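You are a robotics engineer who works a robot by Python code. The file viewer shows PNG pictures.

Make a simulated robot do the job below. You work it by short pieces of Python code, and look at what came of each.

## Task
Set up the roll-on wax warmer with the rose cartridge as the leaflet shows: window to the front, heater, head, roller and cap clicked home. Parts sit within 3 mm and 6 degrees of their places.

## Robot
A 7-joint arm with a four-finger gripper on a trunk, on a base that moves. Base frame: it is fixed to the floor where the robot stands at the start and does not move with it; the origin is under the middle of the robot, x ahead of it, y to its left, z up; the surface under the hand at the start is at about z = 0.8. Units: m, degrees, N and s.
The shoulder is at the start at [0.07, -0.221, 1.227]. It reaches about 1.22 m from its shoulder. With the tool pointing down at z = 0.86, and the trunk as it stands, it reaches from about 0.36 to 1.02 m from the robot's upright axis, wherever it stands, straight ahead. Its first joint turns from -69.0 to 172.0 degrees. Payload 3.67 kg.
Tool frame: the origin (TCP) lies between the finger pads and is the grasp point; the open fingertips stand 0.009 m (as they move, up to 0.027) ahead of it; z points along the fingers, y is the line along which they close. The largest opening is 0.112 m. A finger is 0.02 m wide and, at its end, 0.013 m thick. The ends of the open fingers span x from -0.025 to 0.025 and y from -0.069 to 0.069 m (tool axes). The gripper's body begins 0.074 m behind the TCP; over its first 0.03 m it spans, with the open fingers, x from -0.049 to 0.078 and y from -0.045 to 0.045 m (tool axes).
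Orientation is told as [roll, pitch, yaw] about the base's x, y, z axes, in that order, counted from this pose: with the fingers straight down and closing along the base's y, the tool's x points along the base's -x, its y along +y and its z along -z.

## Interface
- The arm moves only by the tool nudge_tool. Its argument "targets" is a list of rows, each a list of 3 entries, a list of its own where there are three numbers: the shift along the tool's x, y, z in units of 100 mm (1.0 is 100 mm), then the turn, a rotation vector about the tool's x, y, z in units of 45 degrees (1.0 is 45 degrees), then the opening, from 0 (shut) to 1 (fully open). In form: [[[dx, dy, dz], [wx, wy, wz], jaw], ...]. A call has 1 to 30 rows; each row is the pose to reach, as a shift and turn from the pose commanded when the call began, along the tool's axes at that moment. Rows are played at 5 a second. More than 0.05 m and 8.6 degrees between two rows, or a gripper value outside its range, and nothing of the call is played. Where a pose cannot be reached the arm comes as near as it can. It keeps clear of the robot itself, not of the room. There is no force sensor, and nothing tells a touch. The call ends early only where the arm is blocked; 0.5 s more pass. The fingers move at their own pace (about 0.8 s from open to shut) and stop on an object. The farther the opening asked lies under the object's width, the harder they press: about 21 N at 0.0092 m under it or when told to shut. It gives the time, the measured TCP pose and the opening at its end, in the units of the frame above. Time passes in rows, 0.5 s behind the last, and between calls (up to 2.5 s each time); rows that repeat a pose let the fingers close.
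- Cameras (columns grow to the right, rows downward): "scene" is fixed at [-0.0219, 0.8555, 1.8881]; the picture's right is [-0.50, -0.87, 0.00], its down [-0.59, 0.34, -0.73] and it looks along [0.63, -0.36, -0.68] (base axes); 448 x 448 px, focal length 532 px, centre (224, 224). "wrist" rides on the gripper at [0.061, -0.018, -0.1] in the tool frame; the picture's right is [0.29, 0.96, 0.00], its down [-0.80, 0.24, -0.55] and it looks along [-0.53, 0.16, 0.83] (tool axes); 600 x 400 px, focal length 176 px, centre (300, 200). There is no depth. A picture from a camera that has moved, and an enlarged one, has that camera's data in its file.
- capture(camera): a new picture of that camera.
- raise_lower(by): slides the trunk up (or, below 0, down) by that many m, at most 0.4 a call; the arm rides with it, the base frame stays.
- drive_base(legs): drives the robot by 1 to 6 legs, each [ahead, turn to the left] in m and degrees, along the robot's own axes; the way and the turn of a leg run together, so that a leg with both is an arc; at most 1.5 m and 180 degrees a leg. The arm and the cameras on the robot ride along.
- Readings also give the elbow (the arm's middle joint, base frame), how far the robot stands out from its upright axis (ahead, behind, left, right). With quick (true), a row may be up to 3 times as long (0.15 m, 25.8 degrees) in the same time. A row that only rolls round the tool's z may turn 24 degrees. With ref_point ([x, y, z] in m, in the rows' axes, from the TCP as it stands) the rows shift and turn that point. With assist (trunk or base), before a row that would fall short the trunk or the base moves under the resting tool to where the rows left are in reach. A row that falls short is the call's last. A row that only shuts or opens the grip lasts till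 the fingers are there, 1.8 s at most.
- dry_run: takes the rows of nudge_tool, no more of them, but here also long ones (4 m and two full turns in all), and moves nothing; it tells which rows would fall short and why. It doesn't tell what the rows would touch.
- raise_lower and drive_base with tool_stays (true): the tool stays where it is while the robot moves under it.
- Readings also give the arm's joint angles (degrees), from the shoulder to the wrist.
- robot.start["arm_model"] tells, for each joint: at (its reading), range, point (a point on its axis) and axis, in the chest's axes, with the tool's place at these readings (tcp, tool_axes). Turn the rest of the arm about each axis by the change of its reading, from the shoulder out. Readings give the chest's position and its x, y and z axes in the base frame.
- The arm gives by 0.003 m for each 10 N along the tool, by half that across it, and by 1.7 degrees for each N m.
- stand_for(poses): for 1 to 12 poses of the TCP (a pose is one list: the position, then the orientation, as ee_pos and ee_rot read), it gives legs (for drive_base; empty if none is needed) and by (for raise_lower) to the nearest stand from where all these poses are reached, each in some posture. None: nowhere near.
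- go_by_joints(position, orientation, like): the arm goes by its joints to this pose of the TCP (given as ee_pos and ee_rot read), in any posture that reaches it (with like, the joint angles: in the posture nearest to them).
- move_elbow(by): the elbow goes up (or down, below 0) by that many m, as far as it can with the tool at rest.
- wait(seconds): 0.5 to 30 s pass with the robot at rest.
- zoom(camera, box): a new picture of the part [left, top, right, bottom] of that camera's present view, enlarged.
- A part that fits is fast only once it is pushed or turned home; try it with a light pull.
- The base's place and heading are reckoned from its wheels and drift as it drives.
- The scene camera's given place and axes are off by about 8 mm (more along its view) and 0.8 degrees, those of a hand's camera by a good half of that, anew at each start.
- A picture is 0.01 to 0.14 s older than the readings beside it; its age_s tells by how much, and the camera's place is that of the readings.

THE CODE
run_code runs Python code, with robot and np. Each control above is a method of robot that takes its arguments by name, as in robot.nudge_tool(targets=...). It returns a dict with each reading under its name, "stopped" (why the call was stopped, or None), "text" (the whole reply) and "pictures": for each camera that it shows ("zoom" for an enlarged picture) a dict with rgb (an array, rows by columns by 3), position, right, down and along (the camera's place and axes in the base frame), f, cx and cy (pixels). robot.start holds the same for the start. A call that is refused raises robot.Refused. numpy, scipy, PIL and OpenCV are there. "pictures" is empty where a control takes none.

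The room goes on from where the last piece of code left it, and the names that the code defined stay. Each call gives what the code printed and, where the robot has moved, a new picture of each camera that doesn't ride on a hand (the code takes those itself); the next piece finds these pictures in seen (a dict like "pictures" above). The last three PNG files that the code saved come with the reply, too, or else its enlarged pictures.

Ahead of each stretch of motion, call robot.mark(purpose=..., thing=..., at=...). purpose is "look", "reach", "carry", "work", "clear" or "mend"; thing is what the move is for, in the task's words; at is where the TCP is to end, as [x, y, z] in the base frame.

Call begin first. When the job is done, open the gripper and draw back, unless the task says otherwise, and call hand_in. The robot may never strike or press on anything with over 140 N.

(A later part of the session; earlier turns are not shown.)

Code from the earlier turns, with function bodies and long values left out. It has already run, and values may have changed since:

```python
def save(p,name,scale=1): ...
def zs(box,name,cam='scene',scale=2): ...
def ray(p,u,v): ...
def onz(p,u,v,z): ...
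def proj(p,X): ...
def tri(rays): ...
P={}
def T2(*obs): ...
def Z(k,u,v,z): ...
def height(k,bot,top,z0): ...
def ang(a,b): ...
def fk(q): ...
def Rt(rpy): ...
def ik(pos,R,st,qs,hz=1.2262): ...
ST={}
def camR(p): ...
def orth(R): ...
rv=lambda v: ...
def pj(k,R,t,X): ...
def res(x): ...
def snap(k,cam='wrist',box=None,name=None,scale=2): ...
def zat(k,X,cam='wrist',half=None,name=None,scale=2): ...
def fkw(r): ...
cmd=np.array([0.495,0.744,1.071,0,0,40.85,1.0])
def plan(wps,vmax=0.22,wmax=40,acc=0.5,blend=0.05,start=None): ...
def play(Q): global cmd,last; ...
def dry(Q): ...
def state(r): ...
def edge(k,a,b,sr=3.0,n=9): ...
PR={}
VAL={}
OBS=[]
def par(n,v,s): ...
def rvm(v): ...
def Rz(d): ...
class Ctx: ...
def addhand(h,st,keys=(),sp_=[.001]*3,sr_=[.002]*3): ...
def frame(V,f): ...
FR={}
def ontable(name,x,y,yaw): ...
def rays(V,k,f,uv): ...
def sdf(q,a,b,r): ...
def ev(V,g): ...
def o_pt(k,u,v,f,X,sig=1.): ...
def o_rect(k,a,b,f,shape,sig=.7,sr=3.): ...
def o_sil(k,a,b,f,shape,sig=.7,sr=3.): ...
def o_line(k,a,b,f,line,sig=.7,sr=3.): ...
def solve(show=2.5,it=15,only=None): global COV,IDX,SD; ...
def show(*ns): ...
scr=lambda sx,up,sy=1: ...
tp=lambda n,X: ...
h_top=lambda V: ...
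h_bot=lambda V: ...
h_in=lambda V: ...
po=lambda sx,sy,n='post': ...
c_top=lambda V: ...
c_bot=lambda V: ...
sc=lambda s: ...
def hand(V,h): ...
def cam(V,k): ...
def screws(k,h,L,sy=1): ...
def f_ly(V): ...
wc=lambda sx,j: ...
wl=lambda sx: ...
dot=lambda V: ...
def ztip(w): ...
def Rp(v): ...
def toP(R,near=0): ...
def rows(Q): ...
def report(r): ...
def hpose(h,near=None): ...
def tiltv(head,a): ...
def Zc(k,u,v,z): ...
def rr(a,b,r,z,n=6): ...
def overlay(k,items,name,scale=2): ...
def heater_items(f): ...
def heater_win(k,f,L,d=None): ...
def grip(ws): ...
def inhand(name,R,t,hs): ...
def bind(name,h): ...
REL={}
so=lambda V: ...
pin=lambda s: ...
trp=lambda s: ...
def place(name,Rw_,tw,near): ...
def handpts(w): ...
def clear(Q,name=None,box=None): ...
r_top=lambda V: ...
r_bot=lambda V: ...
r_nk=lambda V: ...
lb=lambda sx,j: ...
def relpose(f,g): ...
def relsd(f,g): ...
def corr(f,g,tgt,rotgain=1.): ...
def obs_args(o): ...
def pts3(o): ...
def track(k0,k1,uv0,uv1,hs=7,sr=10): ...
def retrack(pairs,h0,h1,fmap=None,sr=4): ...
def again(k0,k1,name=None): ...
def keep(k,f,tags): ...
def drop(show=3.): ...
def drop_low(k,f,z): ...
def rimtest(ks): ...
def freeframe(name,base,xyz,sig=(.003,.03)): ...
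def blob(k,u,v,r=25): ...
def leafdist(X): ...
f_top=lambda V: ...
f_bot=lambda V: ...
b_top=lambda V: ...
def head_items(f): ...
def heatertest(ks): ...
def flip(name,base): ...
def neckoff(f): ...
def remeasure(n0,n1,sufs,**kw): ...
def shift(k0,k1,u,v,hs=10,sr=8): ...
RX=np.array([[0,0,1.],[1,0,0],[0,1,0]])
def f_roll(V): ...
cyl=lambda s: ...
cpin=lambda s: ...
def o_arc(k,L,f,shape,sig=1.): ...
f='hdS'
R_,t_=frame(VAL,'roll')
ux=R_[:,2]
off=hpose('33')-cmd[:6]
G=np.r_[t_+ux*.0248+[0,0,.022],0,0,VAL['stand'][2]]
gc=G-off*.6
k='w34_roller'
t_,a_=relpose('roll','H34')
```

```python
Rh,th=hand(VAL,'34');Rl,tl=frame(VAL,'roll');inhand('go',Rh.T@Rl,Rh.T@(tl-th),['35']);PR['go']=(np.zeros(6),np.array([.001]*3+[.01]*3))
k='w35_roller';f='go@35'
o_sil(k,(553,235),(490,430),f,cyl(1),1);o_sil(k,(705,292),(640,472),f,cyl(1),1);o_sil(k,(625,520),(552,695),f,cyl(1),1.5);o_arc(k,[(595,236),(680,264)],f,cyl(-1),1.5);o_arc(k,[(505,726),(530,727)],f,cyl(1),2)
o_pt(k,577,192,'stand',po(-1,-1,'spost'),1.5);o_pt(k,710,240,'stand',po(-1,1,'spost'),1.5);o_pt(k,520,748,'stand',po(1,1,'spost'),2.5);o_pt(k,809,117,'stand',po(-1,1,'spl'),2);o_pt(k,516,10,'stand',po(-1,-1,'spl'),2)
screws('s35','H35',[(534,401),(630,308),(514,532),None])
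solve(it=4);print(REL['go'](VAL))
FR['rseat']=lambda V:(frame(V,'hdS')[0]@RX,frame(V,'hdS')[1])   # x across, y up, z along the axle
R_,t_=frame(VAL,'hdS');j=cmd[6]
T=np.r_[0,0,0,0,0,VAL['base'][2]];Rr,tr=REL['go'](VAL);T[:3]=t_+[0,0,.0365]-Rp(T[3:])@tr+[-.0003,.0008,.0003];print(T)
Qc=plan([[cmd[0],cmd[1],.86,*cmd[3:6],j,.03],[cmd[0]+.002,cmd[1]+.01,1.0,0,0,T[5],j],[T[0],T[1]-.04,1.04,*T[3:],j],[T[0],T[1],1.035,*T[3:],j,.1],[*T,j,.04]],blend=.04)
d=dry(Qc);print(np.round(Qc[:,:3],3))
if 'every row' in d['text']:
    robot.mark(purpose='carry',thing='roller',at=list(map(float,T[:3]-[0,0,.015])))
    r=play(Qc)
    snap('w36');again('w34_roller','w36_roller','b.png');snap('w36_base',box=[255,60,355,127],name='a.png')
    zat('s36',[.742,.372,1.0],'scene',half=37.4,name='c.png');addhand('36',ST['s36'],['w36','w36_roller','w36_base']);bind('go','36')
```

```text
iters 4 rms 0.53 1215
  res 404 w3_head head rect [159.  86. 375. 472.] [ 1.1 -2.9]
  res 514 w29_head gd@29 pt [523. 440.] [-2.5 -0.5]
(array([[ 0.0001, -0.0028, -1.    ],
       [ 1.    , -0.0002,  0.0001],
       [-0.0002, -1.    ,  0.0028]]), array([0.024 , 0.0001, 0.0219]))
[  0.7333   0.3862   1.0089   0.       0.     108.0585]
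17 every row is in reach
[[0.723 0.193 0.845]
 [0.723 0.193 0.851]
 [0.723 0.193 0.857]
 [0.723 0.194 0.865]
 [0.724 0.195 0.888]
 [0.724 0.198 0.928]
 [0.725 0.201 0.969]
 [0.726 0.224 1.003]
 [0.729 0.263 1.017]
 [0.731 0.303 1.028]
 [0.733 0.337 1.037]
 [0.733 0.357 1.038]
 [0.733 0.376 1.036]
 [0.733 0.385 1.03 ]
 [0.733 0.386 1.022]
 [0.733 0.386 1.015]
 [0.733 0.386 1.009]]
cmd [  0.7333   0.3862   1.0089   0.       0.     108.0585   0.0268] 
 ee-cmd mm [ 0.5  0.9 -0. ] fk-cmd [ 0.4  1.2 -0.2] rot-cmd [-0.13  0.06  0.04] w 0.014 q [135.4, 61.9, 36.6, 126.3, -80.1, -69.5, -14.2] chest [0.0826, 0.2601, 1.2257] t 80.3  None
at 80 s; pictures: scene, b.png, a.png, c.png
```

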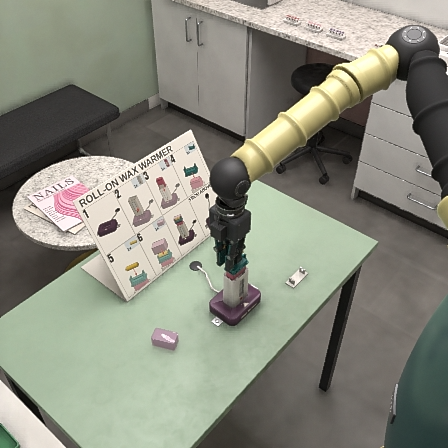

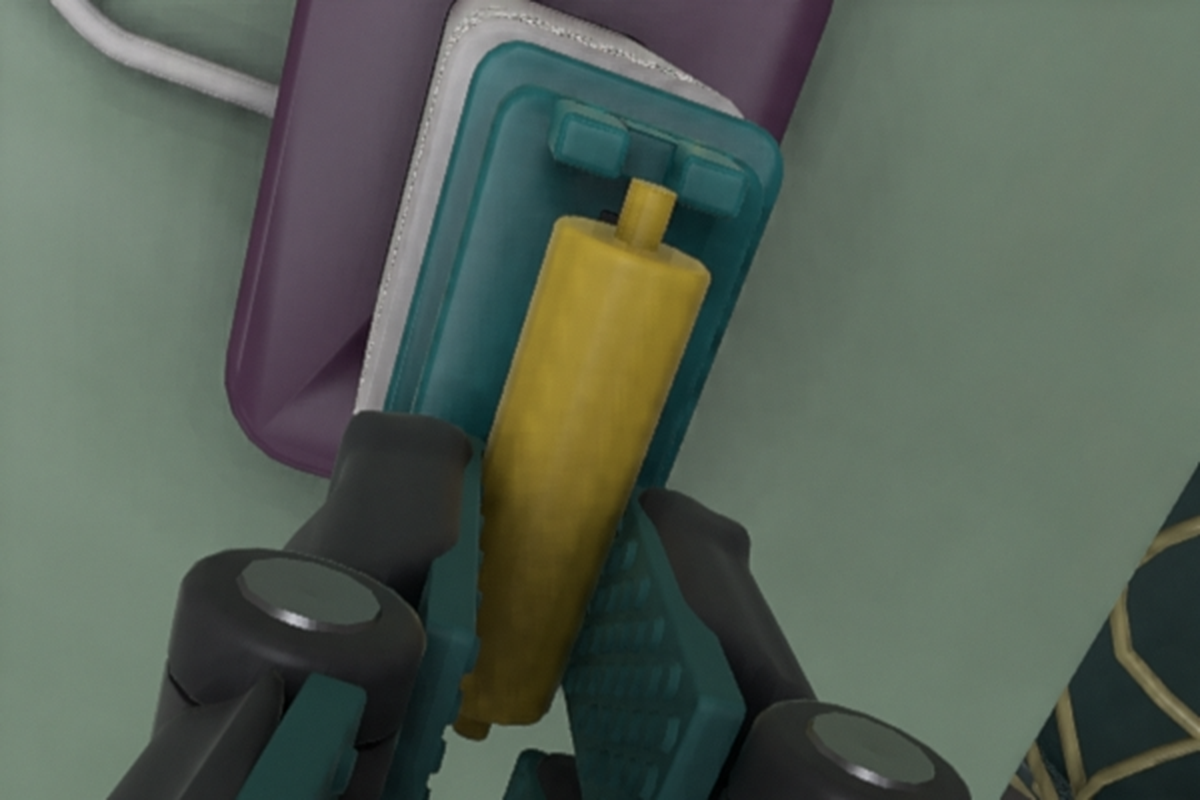

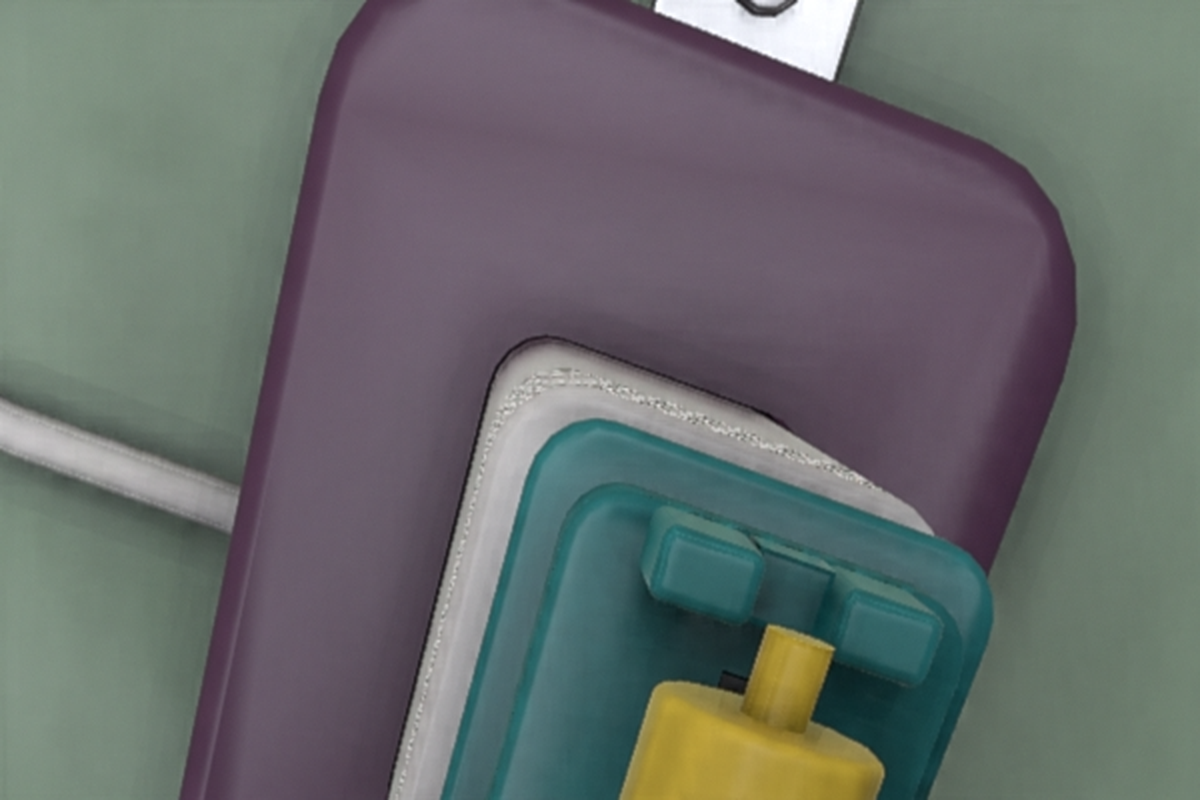

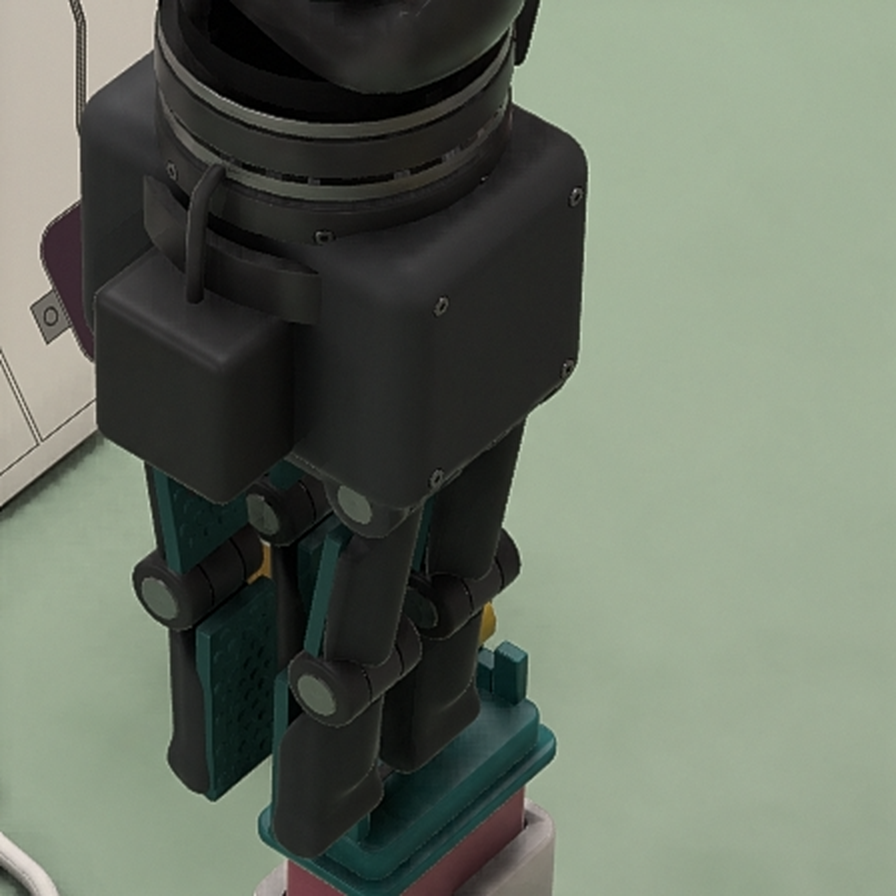

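```python
k='w36_roller';f='go@36'
o_sil(k,(553,235),(490,430),f,cyl(1),1);o_sil(k,(705,292),(640,472),f,cyl(1),1);o_sil(k,(631,188),(617,228),f,cpin(1),1);o_sil(k,(674,205),(659,242),f,cpin(1),1)
o_pt(k,590,144,'hdS',po(-1,-1),1.5);o_pt(k,710,187,'hdS',po(-1,1),1.5);o_pt(k,602,210,'hdS',po(-1,-1,'slit'),1.5)
o_rect(k,(545,48),(740,119),'hdS',f_top,1.5);o_rect(k,(470,90),(386,405),'hdS',f_bot,1.5);o_rect(k,(779,190),(672,482),'hdS',f_top,1.5)
k='w36_base'
o_rect(k,(575,343),(750,408),'base',so,1.5);o_rect(k,(487,400),(435,590),'base',so,1.5)
o_pt(k,703,574,'hdS',po(-1,-1),2);o_pt(k,885,639,'hdS',po(-1,1),2);o_pt(k,722,670,'hdS',po(-1,-1,'slit'),2)
screws('s36','H36',[(441,305),(576,197),(436,478),(567,369)]);o_pt('s36',511,650,'hdS',po(-1,1),1)
solve(it=4)
def rolloff(f):
    R1,t1=frame(VAL,f);R2,t2=frame(VAL,'hdS');return [R2.T@(t1+R1[:,2]*s-t2) for s in(-.025,0,.025)]
print(rolloff('go@36'),relsd('go@36','rseat'),hpose('36')-cmd[:6])
```

```text
iters 3 rms 0.52 1255
  res 404 w3_head head rect [159.  86. 375. 472.] [ 1.1 -2.9]
  res 514 w29_head gd@29 pt [523. 440.] [-2.6 -0.5]
[array([-0.0233, -0.0009,  0.037 ]), array([ 0.0017, -0.0009,  0.037 ]), array([ 0.0267, -0.0008,  0.0369])] [0.0002 0.0008 0.0003 0.5876 0.3152 0.6291] [ 0.0007  0.0011  0.0001 -0.0626  0.06    0.021 ]
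at 80 s; pictures: none, as the robot has not moved
```

```python
def rcorr(f,z,g=(1,1)):
    o=rolloff(f)[1];R2=frame(VAL,'hdS')[0];return np.r_[cmd[:3]+R2@[-o[0]*g[0],-o[1]*g[1],z-o[2]],cmd[3:]]
_pts3=pts3
def retrack_safe(*a,**k):
    hid=[o for o in OBS if o['tag']=='arc'];OBS[:]=[o for o in OBS if o['tag']!='arc']
    try: _retrack(*a,**k)
    finally: OBS.extend(hid)
if '_retrack' not in globals(): _retrack=retrack
retrack=retrack_safe
T=rcorr('go@36',.0325,(.55,.8));print(T)
robot.mark(purpose='carry',thing='roller',at=list(map(float,T[:3]-[0,0,.011])))
r=play(plan([T],vmax=.012,acc=.1))
remeasure('36','37',['s%s','w%s_roller','w%s_base']);print(rolloff('go@37'));save(P['w37_roller'],'a.png',2)
```

```text
[  0.7329   0.3851   1.0044   0.       0.     108.0585   0.0268]
cmd [  0.7329   0.3851   1.0044   0.       0.     108.0585   0.0268] 
 ee-cmd mm [ 1.6  0.1 -0.6] fk-cmd [ 1.   0.8 -0.7] rot-cmd [-0.22  0.03  0.04] w 0.014 q [135.1, 62.0, 36.3, 126.4, -80.7, -69.2, -14.1] chest [0.0824, 0.2603, 1.2257] t 81.2  None
iters 7 rms 2.06 16
iters 6 rms 1.48 34
  res 629 w37_roller hdS pt [703. 205.] [0.7 2.8]
  res 630 w37_base hdS pt [681. 638.] [ 2.8 -6. ]
  res 631 w37_base hdS pt [874. 687.] [ 0.3 -2.6]
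dropped 3
iters 3 rms 0.81 30
  res 628 w37_base hdS pt [874. 687.] [ 0.7 -2.6]
hand-cmd [ 0.0011  0.0006 -0.0005 -0.1712  0.044   0.0419]
[array([-0.025 , -0.0004,  0.0321]), array([ 0.    , -0.0004,  0.032 ]), array([ 0.025 , -0.0003,  0.0318])]
at 81 s; pictures: scene, a.png
```

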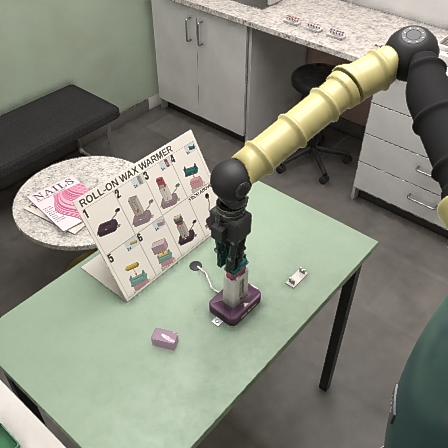

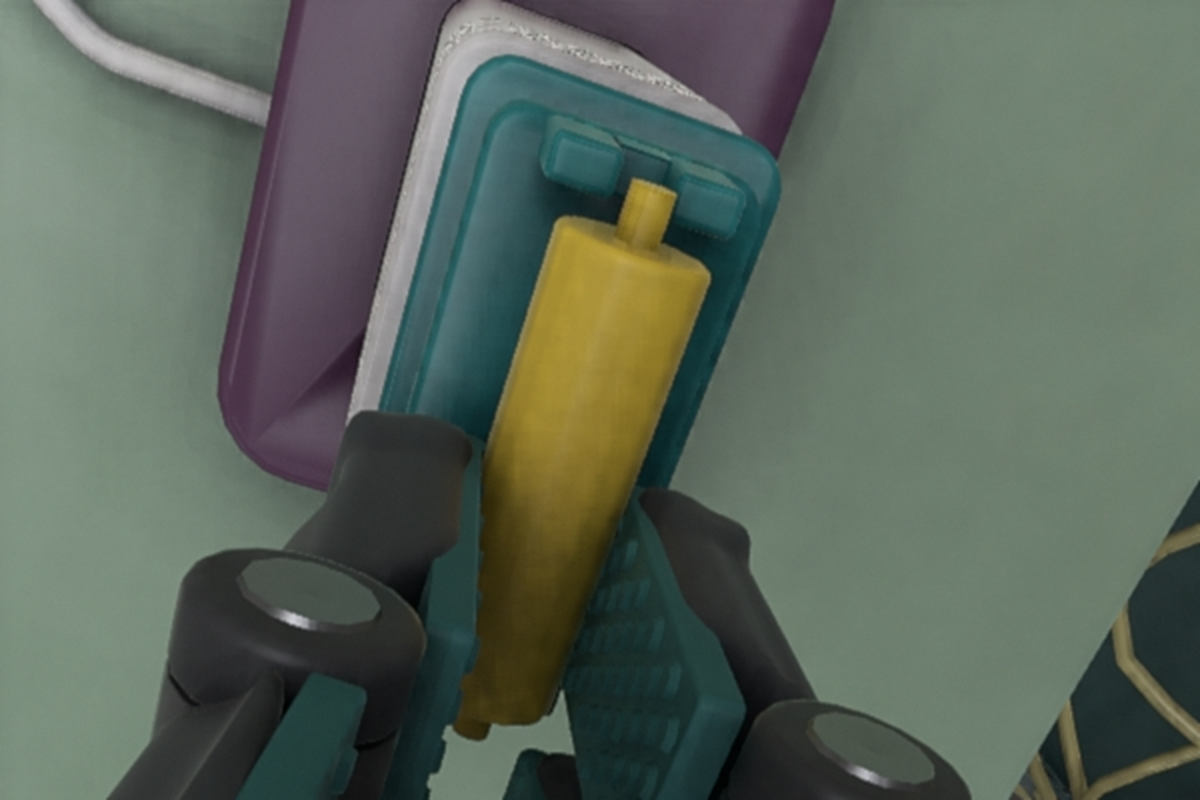

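```python
T=rcorr('go@37',.0278);print(T)
r=play(plan([T],vmax=.012,acc=.1))
again('w37_roller','w38_roller','a.png');again('w36_base','w38_base','b.png');again('s36','s38');addhand('38',ST['s38'],['w38_roller','w38_base'])
retrack([('w37_roller','w38_roller'),('w37_base','w38_base'),('s37','s38')],'37','38',sr=2.5);drop(2.8);solve(only=['H38']);print(rolloff('go@38'),hpose('38')-cmd[:6])
```

```text
[  0.7325   0.3849   1.0003   0.       0.     108.0585   0.0268]
cmd [  0.7325   0.3849   1.0003   0.       0.     108.0585   0.0268] 
 ee-cmd mm [0.4 0.6 0.8] fk-cmd [-0.7 -0.1  0.7] rot-cmd [-0.13  0.06  0.04] w 0.014 q [135.0, 62.1, 36.1, 126.7, -81.0, -68.9, -13.9] chest [0.0824, 0.2601, 1.2257] t 82.3  None
iters 7 rms 1.2 12
iters 4 rms 0.83 30
dropped 0
iters 1 rms 0.83 30
  res 639 w38_base hdS pt [841. 693.] [ 2.2 -2.5]
[array([-0.0255,  0.0015,  0.0292]), array([-0.0005,  0.0016,  0.029 ]), array([0.0245, 0.0016, 0.0289])] [-0.0002 -0.0004  0.0008 -0.1231  0.0243  0.0621]
at 82 s; pictures: scene, a.png, b.png
```

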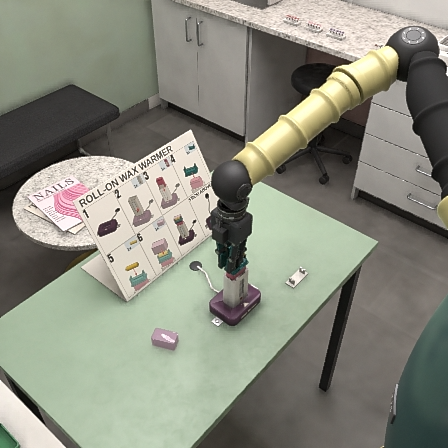

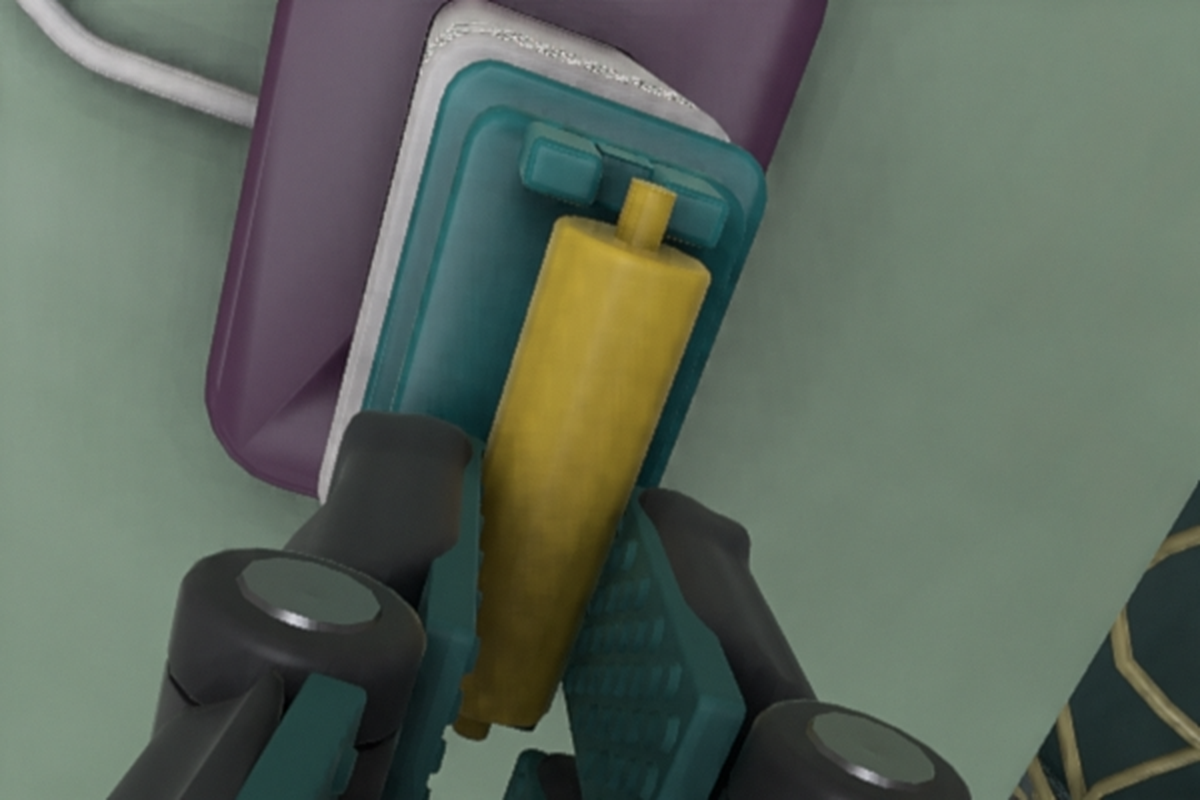

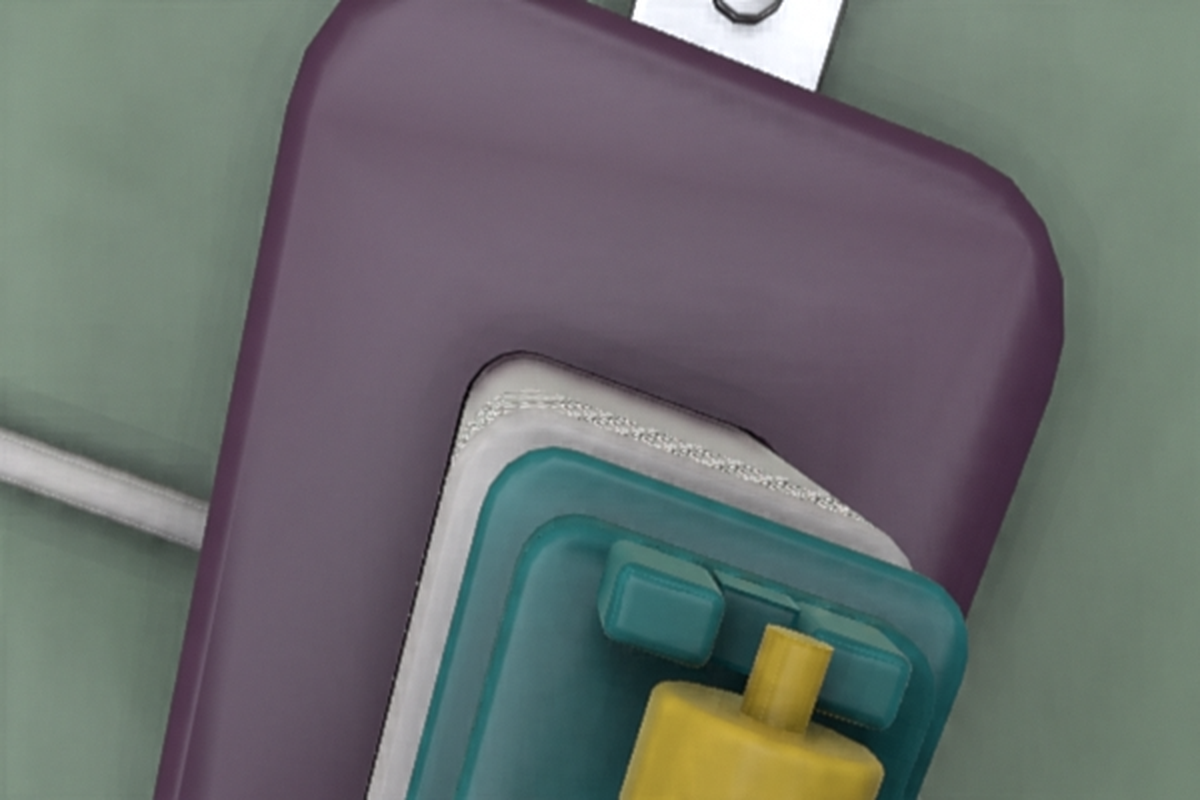

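```python
T=rcorr('go@38',.0278,(.8,.85));print(T)
r=play([T])
again('w37_roller','w39_roller','a.png');again('w36_base','w39_base','b.png');again('s36','s39');addhand('39',ST['s39'],['w39_roller','w39_base'])
retrack([('w38_roller','w39_roller'),('w38_base','w39_base'),('s38','s39')],'38','39',sr=2.5);drop(2.8);solve(only=['H39']);print(rolloff('go@39'),hpose('39')-cmd[:6])
```

```text
[  0.7337   0.3857   0.999    0.       0.     108.0585   0.0268]
cmd [  0.7337   0.3857   0.999    0.       0.     108.0585   0.0268] 
 ee-cmd mm [-0.1  0.1 -0.5] fk-cmd [-0.8 -0.2 -0.1] rot-cmd [-0.13  0.06  0.04] w 0.014 q [134.8, 61.9, 36.0, 126.5, -81.0, -68.7, -14.0] chest [0.0825, 0.2603, 1.2257] t 82.7  None
iters 6 rms 1.22 10
iters 4 rms 0.91 28
  res 655 w39_base hdS pt [863. 695.] [ 3.6 -2.1]
dropped 1
iters 3 rms 0.4 26
[array([-0.025 ,  0.0002,  0.0278]), array([0.    , 0.0002, 0.0277]), array([0.025 , 0.0003, 0.0276])] [-0.0002 -0.0003  0.0007 -0.157   0.0157  0.0446]
at 83 s; pictures: scene, a.png, b.png
```

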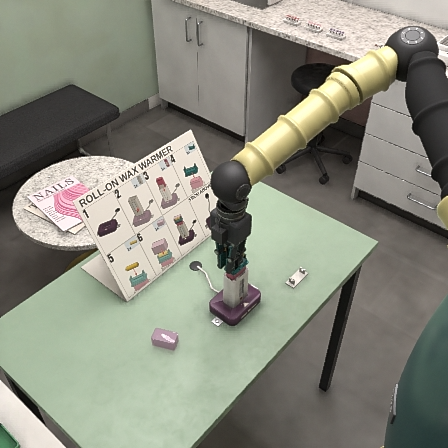

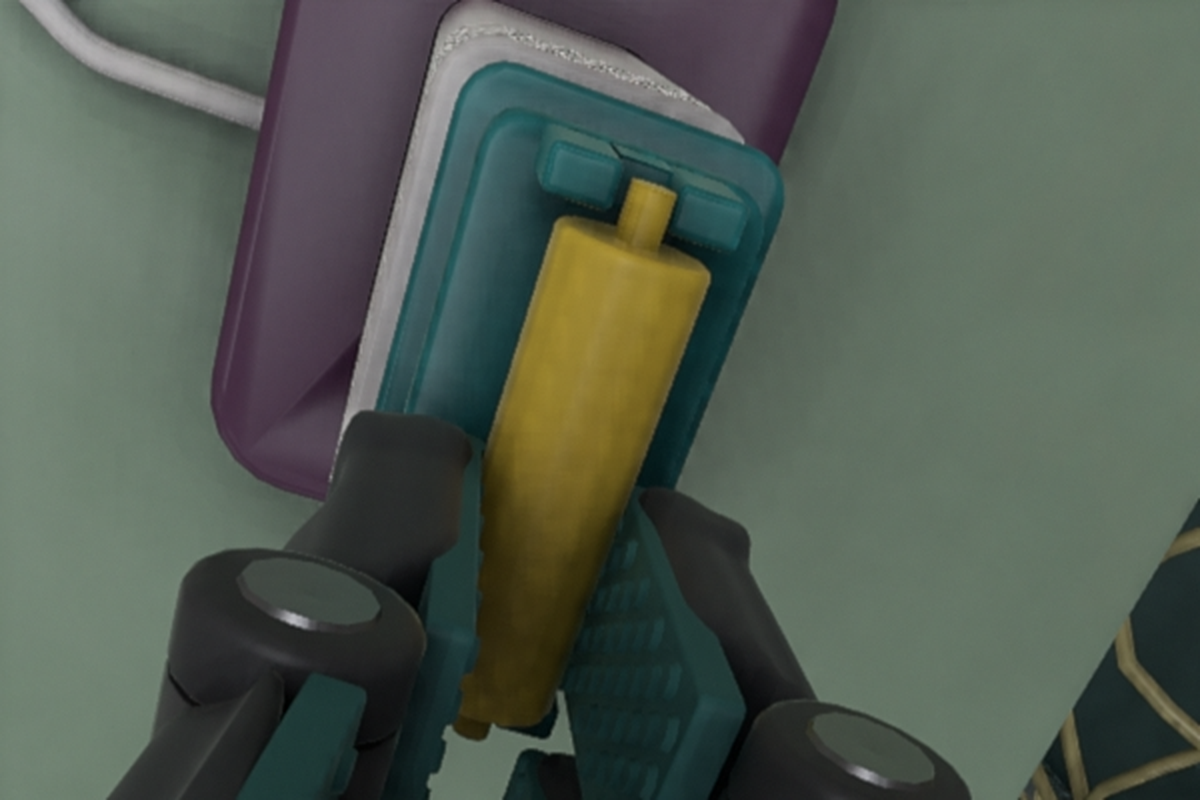

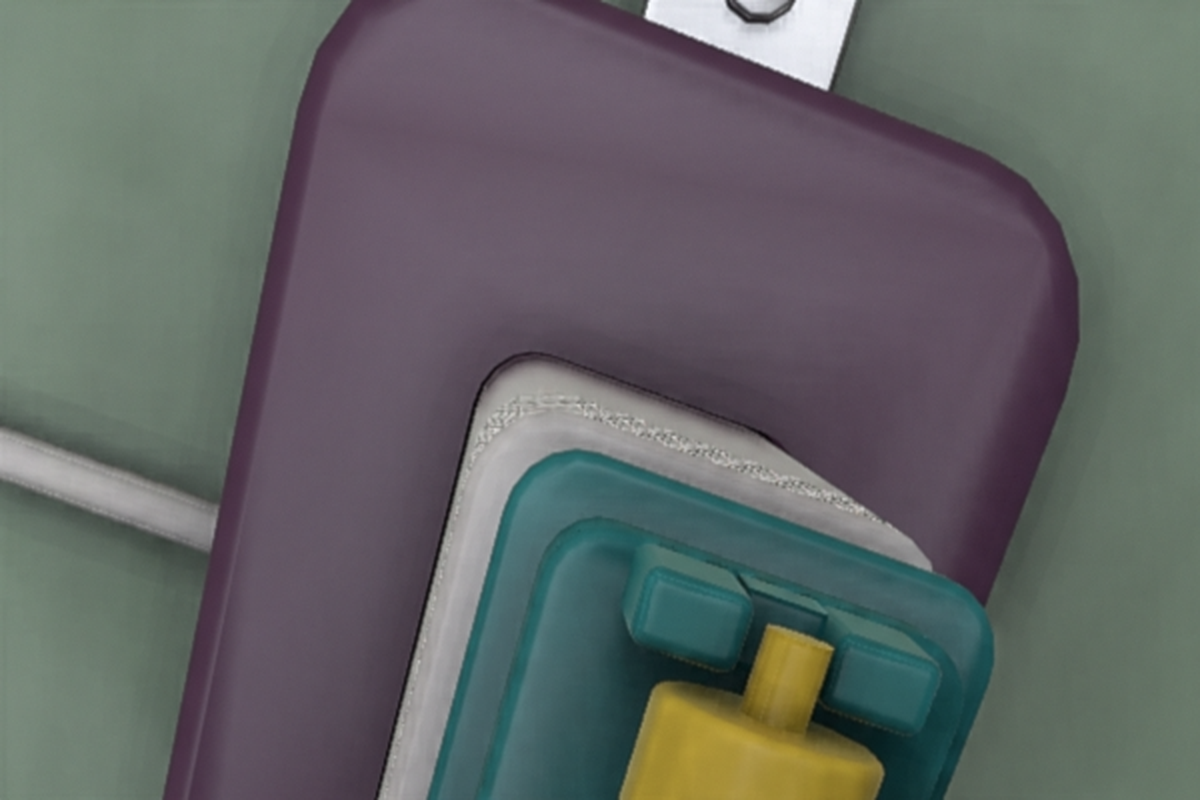

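```python
T=rcorr('go@39',.018,(1,1));print(T)
robot.mark(purpose='work',thing='roller',at=list(map(float,T[:3]+[0,0,.003])))
r=play([np.r_[T[:2],cmd[2]-.004,T[3:]],np.r_[T[:2],cmd[2]-.0075,T[3:]],T])
again('w37_roller','w40_roller','a.png');again('w36_base','w40_base','b.png');again('s36','s40');again('s8','s40c','c.png');addhand('40',ST['s40'],['w40_roller','w40_base'])
retrack([('w39_roller','w40_roller'),('w39_base','w40_base'),('s39','s40')],'39','40',sr=2.5);drop(2.8);solve(only=['H40']);print(rolloff('go@40'),hpose('40')-cmd[:6])
```

```text
[  0.7339   0.3857   0.9893   0.       0.     108.0585   0.0268]
cmd [  0.7339   0.3857   0.9893   0.       0.     108.0585   0.0268] 
 ee-cmd mm [-0.9 -0.9  3.5] fk-cmd [-0.5 -0.6  4. ] rot-cmd [-0.25 -0.19  0.04] w 0.014 q [134.4, 61.7, 35.6, 126.5, -81.8, -68.1, -13.7] chest [0.0818, 0.2601, 1.2259] t 83.5  None
iters 6 rms 0.78 8
iters 4 rms 0.69 26
  res 668 w40_roller hdS pt [593. 188.] [-2.5  0.3]
dropped 0
iters 1 rms 0.69 26
  res 668 w40_roller hdS pt [593. 188.] [-2.5  0.3]
[array([-0.0252,  0.0001,  0.0216]), array([-0.0002,  0.0002,  0.0214]), array([0.0248, 0.0003, 0.0213])] [-0.0005 -0.0006  0.0041 -0.157  -0.2195  0.1412]
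at 84 s; pictures: scene, a.png, b.png, c.png
```

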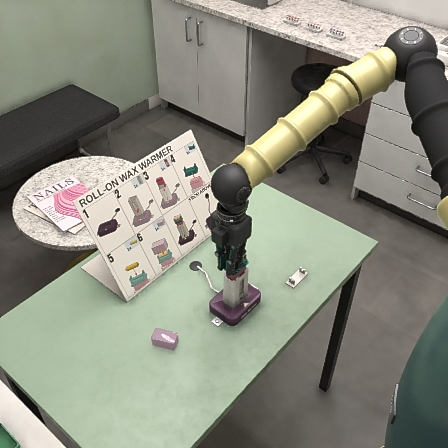

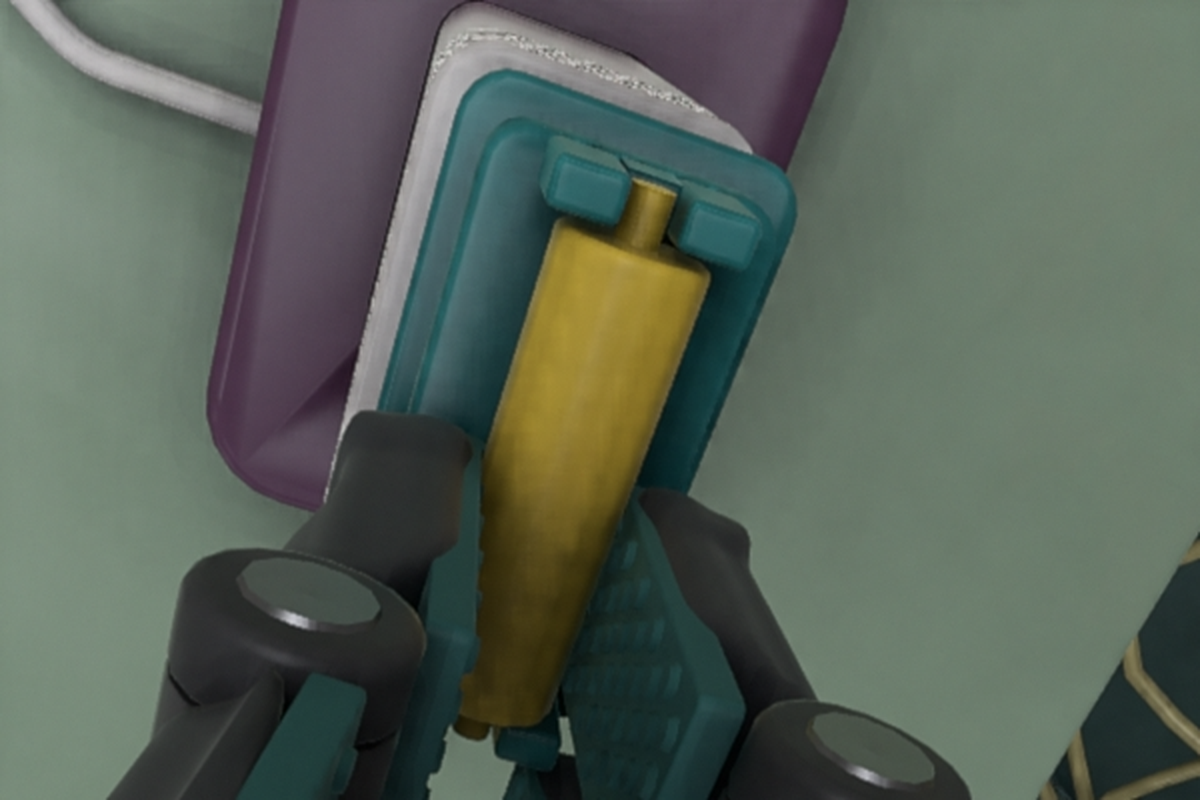

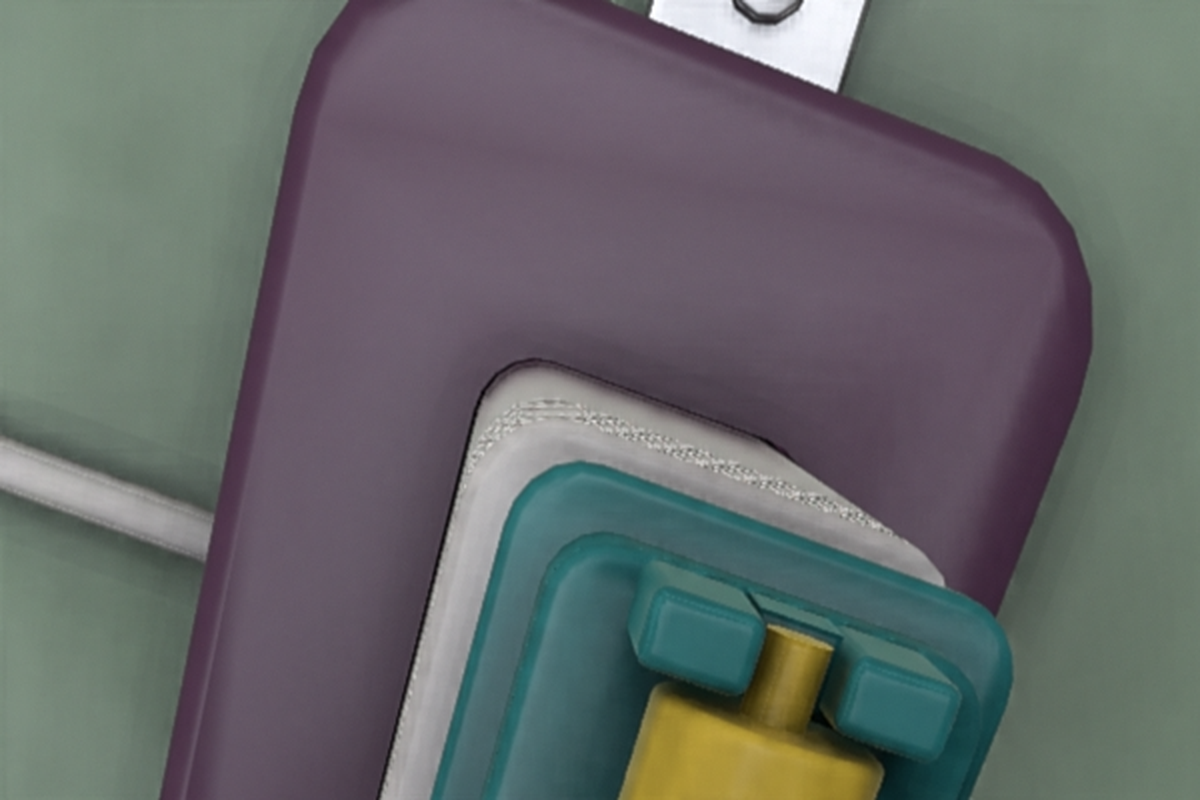

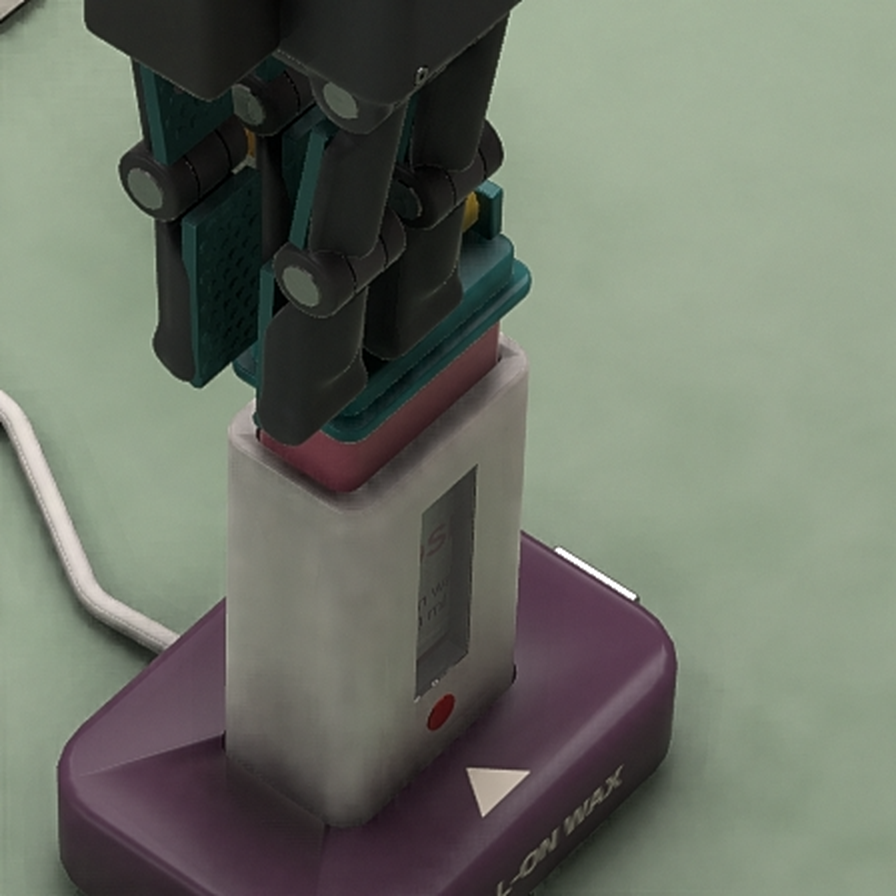

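```python
c=cmd.copy();zneutral=c[2]+.0036
robot.mark(purpose='work',thing='roller',at=[float(c[0]),float(c[1]),float(zneutral+.002)])
lo=np.r_[c[:2],c[2]-.003,c[3:]];hi_=np.r_[c[:2],zneutral+.003,c[3:]]
r=play(np.r_[plan([lo],vmax=.012,acc=.1),plan([hi_],vmax=.015,acc=.1,start=lo)])
again('s8','s41c','c.png');again('w37_roller','w41_roller','a.png')
for nm,u,v in [('post',487,192),('flange',520,285),('flange2',350,432),('finger',425,320),('label',435,538),('dot',441,712)]: print(nm,shift('s40c','s41c',u,v))
for nm,u,v in [('post',587,190),('post2',716,235),('roller',655,186),('far post',530,750)]: print(nm,shift('w40_roller','w41_roller',u,v))
```

```text
cmd [  0.7339   0.3857   0.9959   0.       0.     108.0585   0.0268] 
 ee-cmd mm [ 0.8 -1.7  0.1] fk-cmd [ 0.2 -0.6  0.8] rot-cmd [0.06 0.13 0.14] w 0.014 q [134.9, 61.8, 35.5, 126.4, -81.2, -68.2, -14.0] chest [0.0821, 0.2601, 1.2257] t 85.0  None
post (array([-1.05, -6.47]), 0.99)
flange (array([-0.93, -5.92]), 1.0)
flange2 (array([-1.37, -6.09]), 0.98)
finger (array([-0.23, -7.16]), 0.96)
label (array([-0.03, -1.15]), 0.96)
dot (array([-0.03, -0.03]), 1.0)
post (array([0.05, 0.69]), 0.98)
post2 (array([0.04, 0.47]), 0.98)
roller (array([0.09, 0.29]), 0.98)
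far post (array([0.06, 0.01]), 1.0)
at 85 s; pictures: scene, c.png, a.png
```

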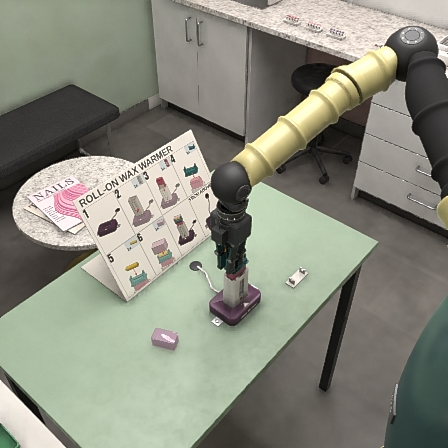

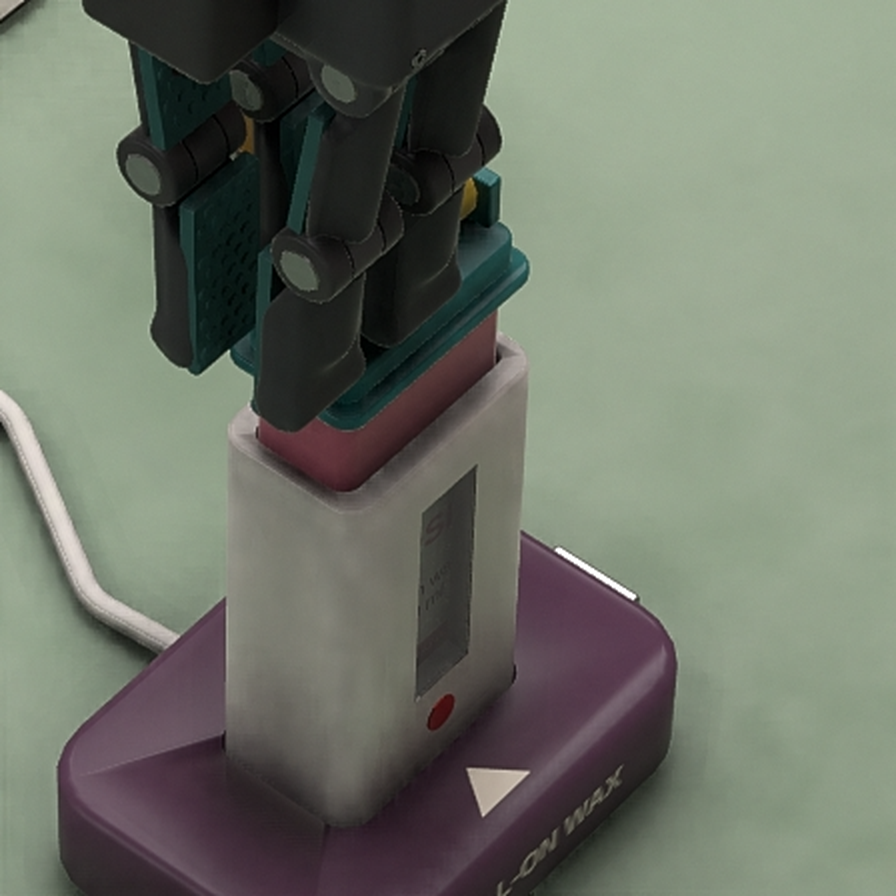

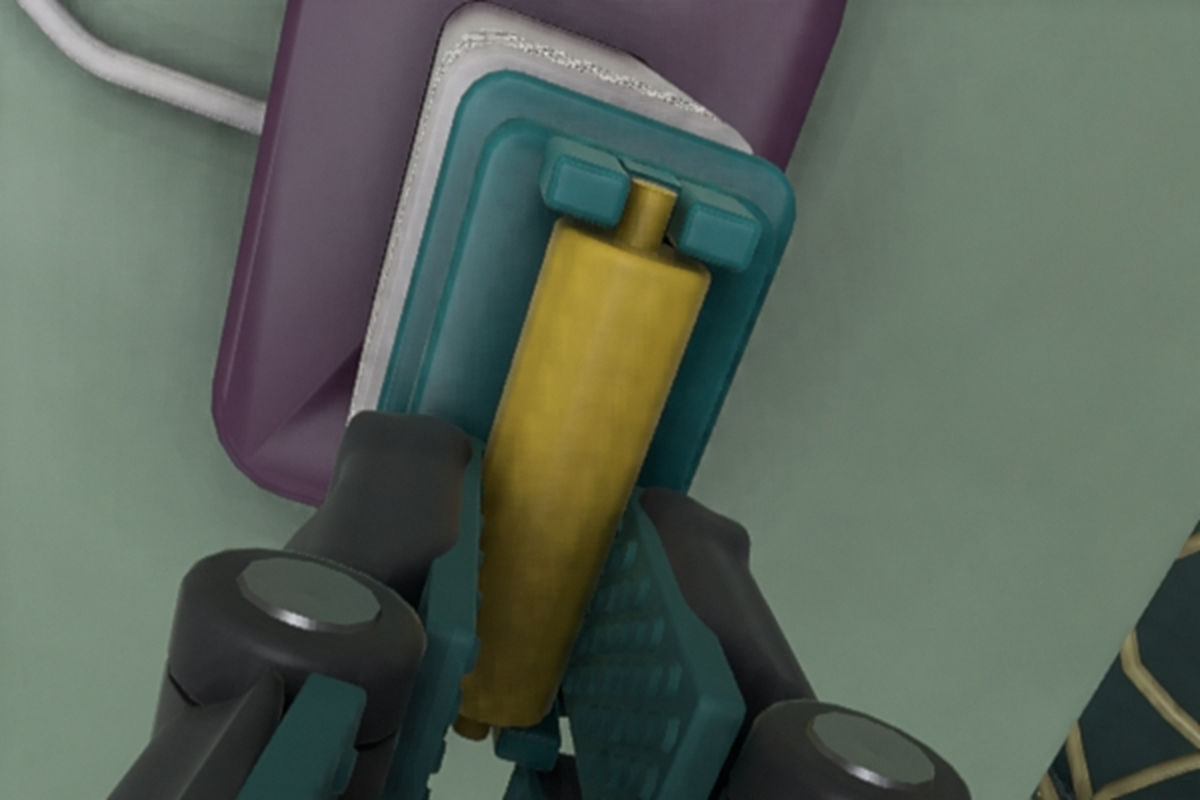

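```python
robot.mark(purpose='work',thing='roller',at=[float(c[0]),float(c[1]),float(zneutral)])
r=play(plan([[c[0],c[1],zneutral-.0025,*c[3:]]],vmax=.02,acc=.1))
c=cmd.copy()
robot.mark(purpose='clear',thing='roller',at=list(map(float,c[:3])))
r=play([[*c[:6],.42]])
again('w37_roller','w42_roller','a.png');addhand('42',ST['w42_roller'],['w42_roller']);again('s36','s42')
cp=VAL['cap'];print(cp)
Q=plan([[c[0],c[1]+.002,1.035,*c[3:6],.42,.12],[cp[0],cp[1]-.05,1.0,0,0,62,.5],[cp[0],cp[1]+.0005,.92,0,0,cp[2],.55],[cp[0],cp[1]+.0005,.874,0,0,cp[2],.55,.07]],blend=.03)
d=dry(Q);o=clear(Q)
if 'every row' in d['text']:
    robot.mark(purpose='reach',thing='cap',at=[float(cp[0]),float(cp[1]),.835])
    r=play(Q)
    snap('w43');snap('w43_cap',box=[225,90,405,210],name='b.png');zat('s43',[cp[0],cp[1],.86],'scene',half=45);again('s8','s43c','c.png');addhand('43',ST['s43'],['w43','w43_cap'])
```

```text
cmd [  0.7339   0.3857   0.9904   0.       0.     108.0585   0.0268] 
 ee-cmd mm [-0.3 -2.   2. ] fk-cmd [-0.8 -0.9  3.1] rot-cmd [-0.22  0.03  0.14] w 0.014 q [133.7, 62.1, 36.3, 126.4, -82.0, -68.4, -13.7] chest [0.0811, 0.2598, 1.2277] t 85.8  None
cmd [  0.7339   0.3857   0.9904   0.       0.     108.0585   0.42  ] 
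 ee-cmd mm [ 0.1 -1.1 -0.6] fk-cmd [-1.2 -1.1  0.8] rot-cmd [-0.22  0.03  0.14] w 0.0465 q [133.6, 62.1, 36.2, 126.5, -82.2, -68.2, -13.7] chest [0.0814, 0.2598, 1.2273] t 86.4  None
[ 0.7317  0.5704 42.337 ]
15 every row is in reach
leaflet [0.227 0.233 0.23  0.219 0.208 0.198 0.19  0.181 0.17  0.157 0.148 0.143
 0.139 0.135 0.132]
lowest [0.973 0.996 1.005 0.999 0.994 0.988 0.982 0.975 0.954 0.923 0.899 0.885
 0.872 0.858 0.849]
cmd [ 0.7317  0.5709  0.874   0.      0.     42.337   0.55  ] 
 ee-cmd mm [ 1.  -1.8 -2.4] fk-cmd [-0.4 -0.7 -1.7] rot-cmd [0.02 0.42 0.06] w 0.0613 q [116.2, 34.5, 37.9, 109.1, -77.3, -49.9, 58.4] chest [0.0812, 0.2603, 1.2275] t 89.7  None
at 90 s; pictures: scene, a.png, b.png, c.png
```

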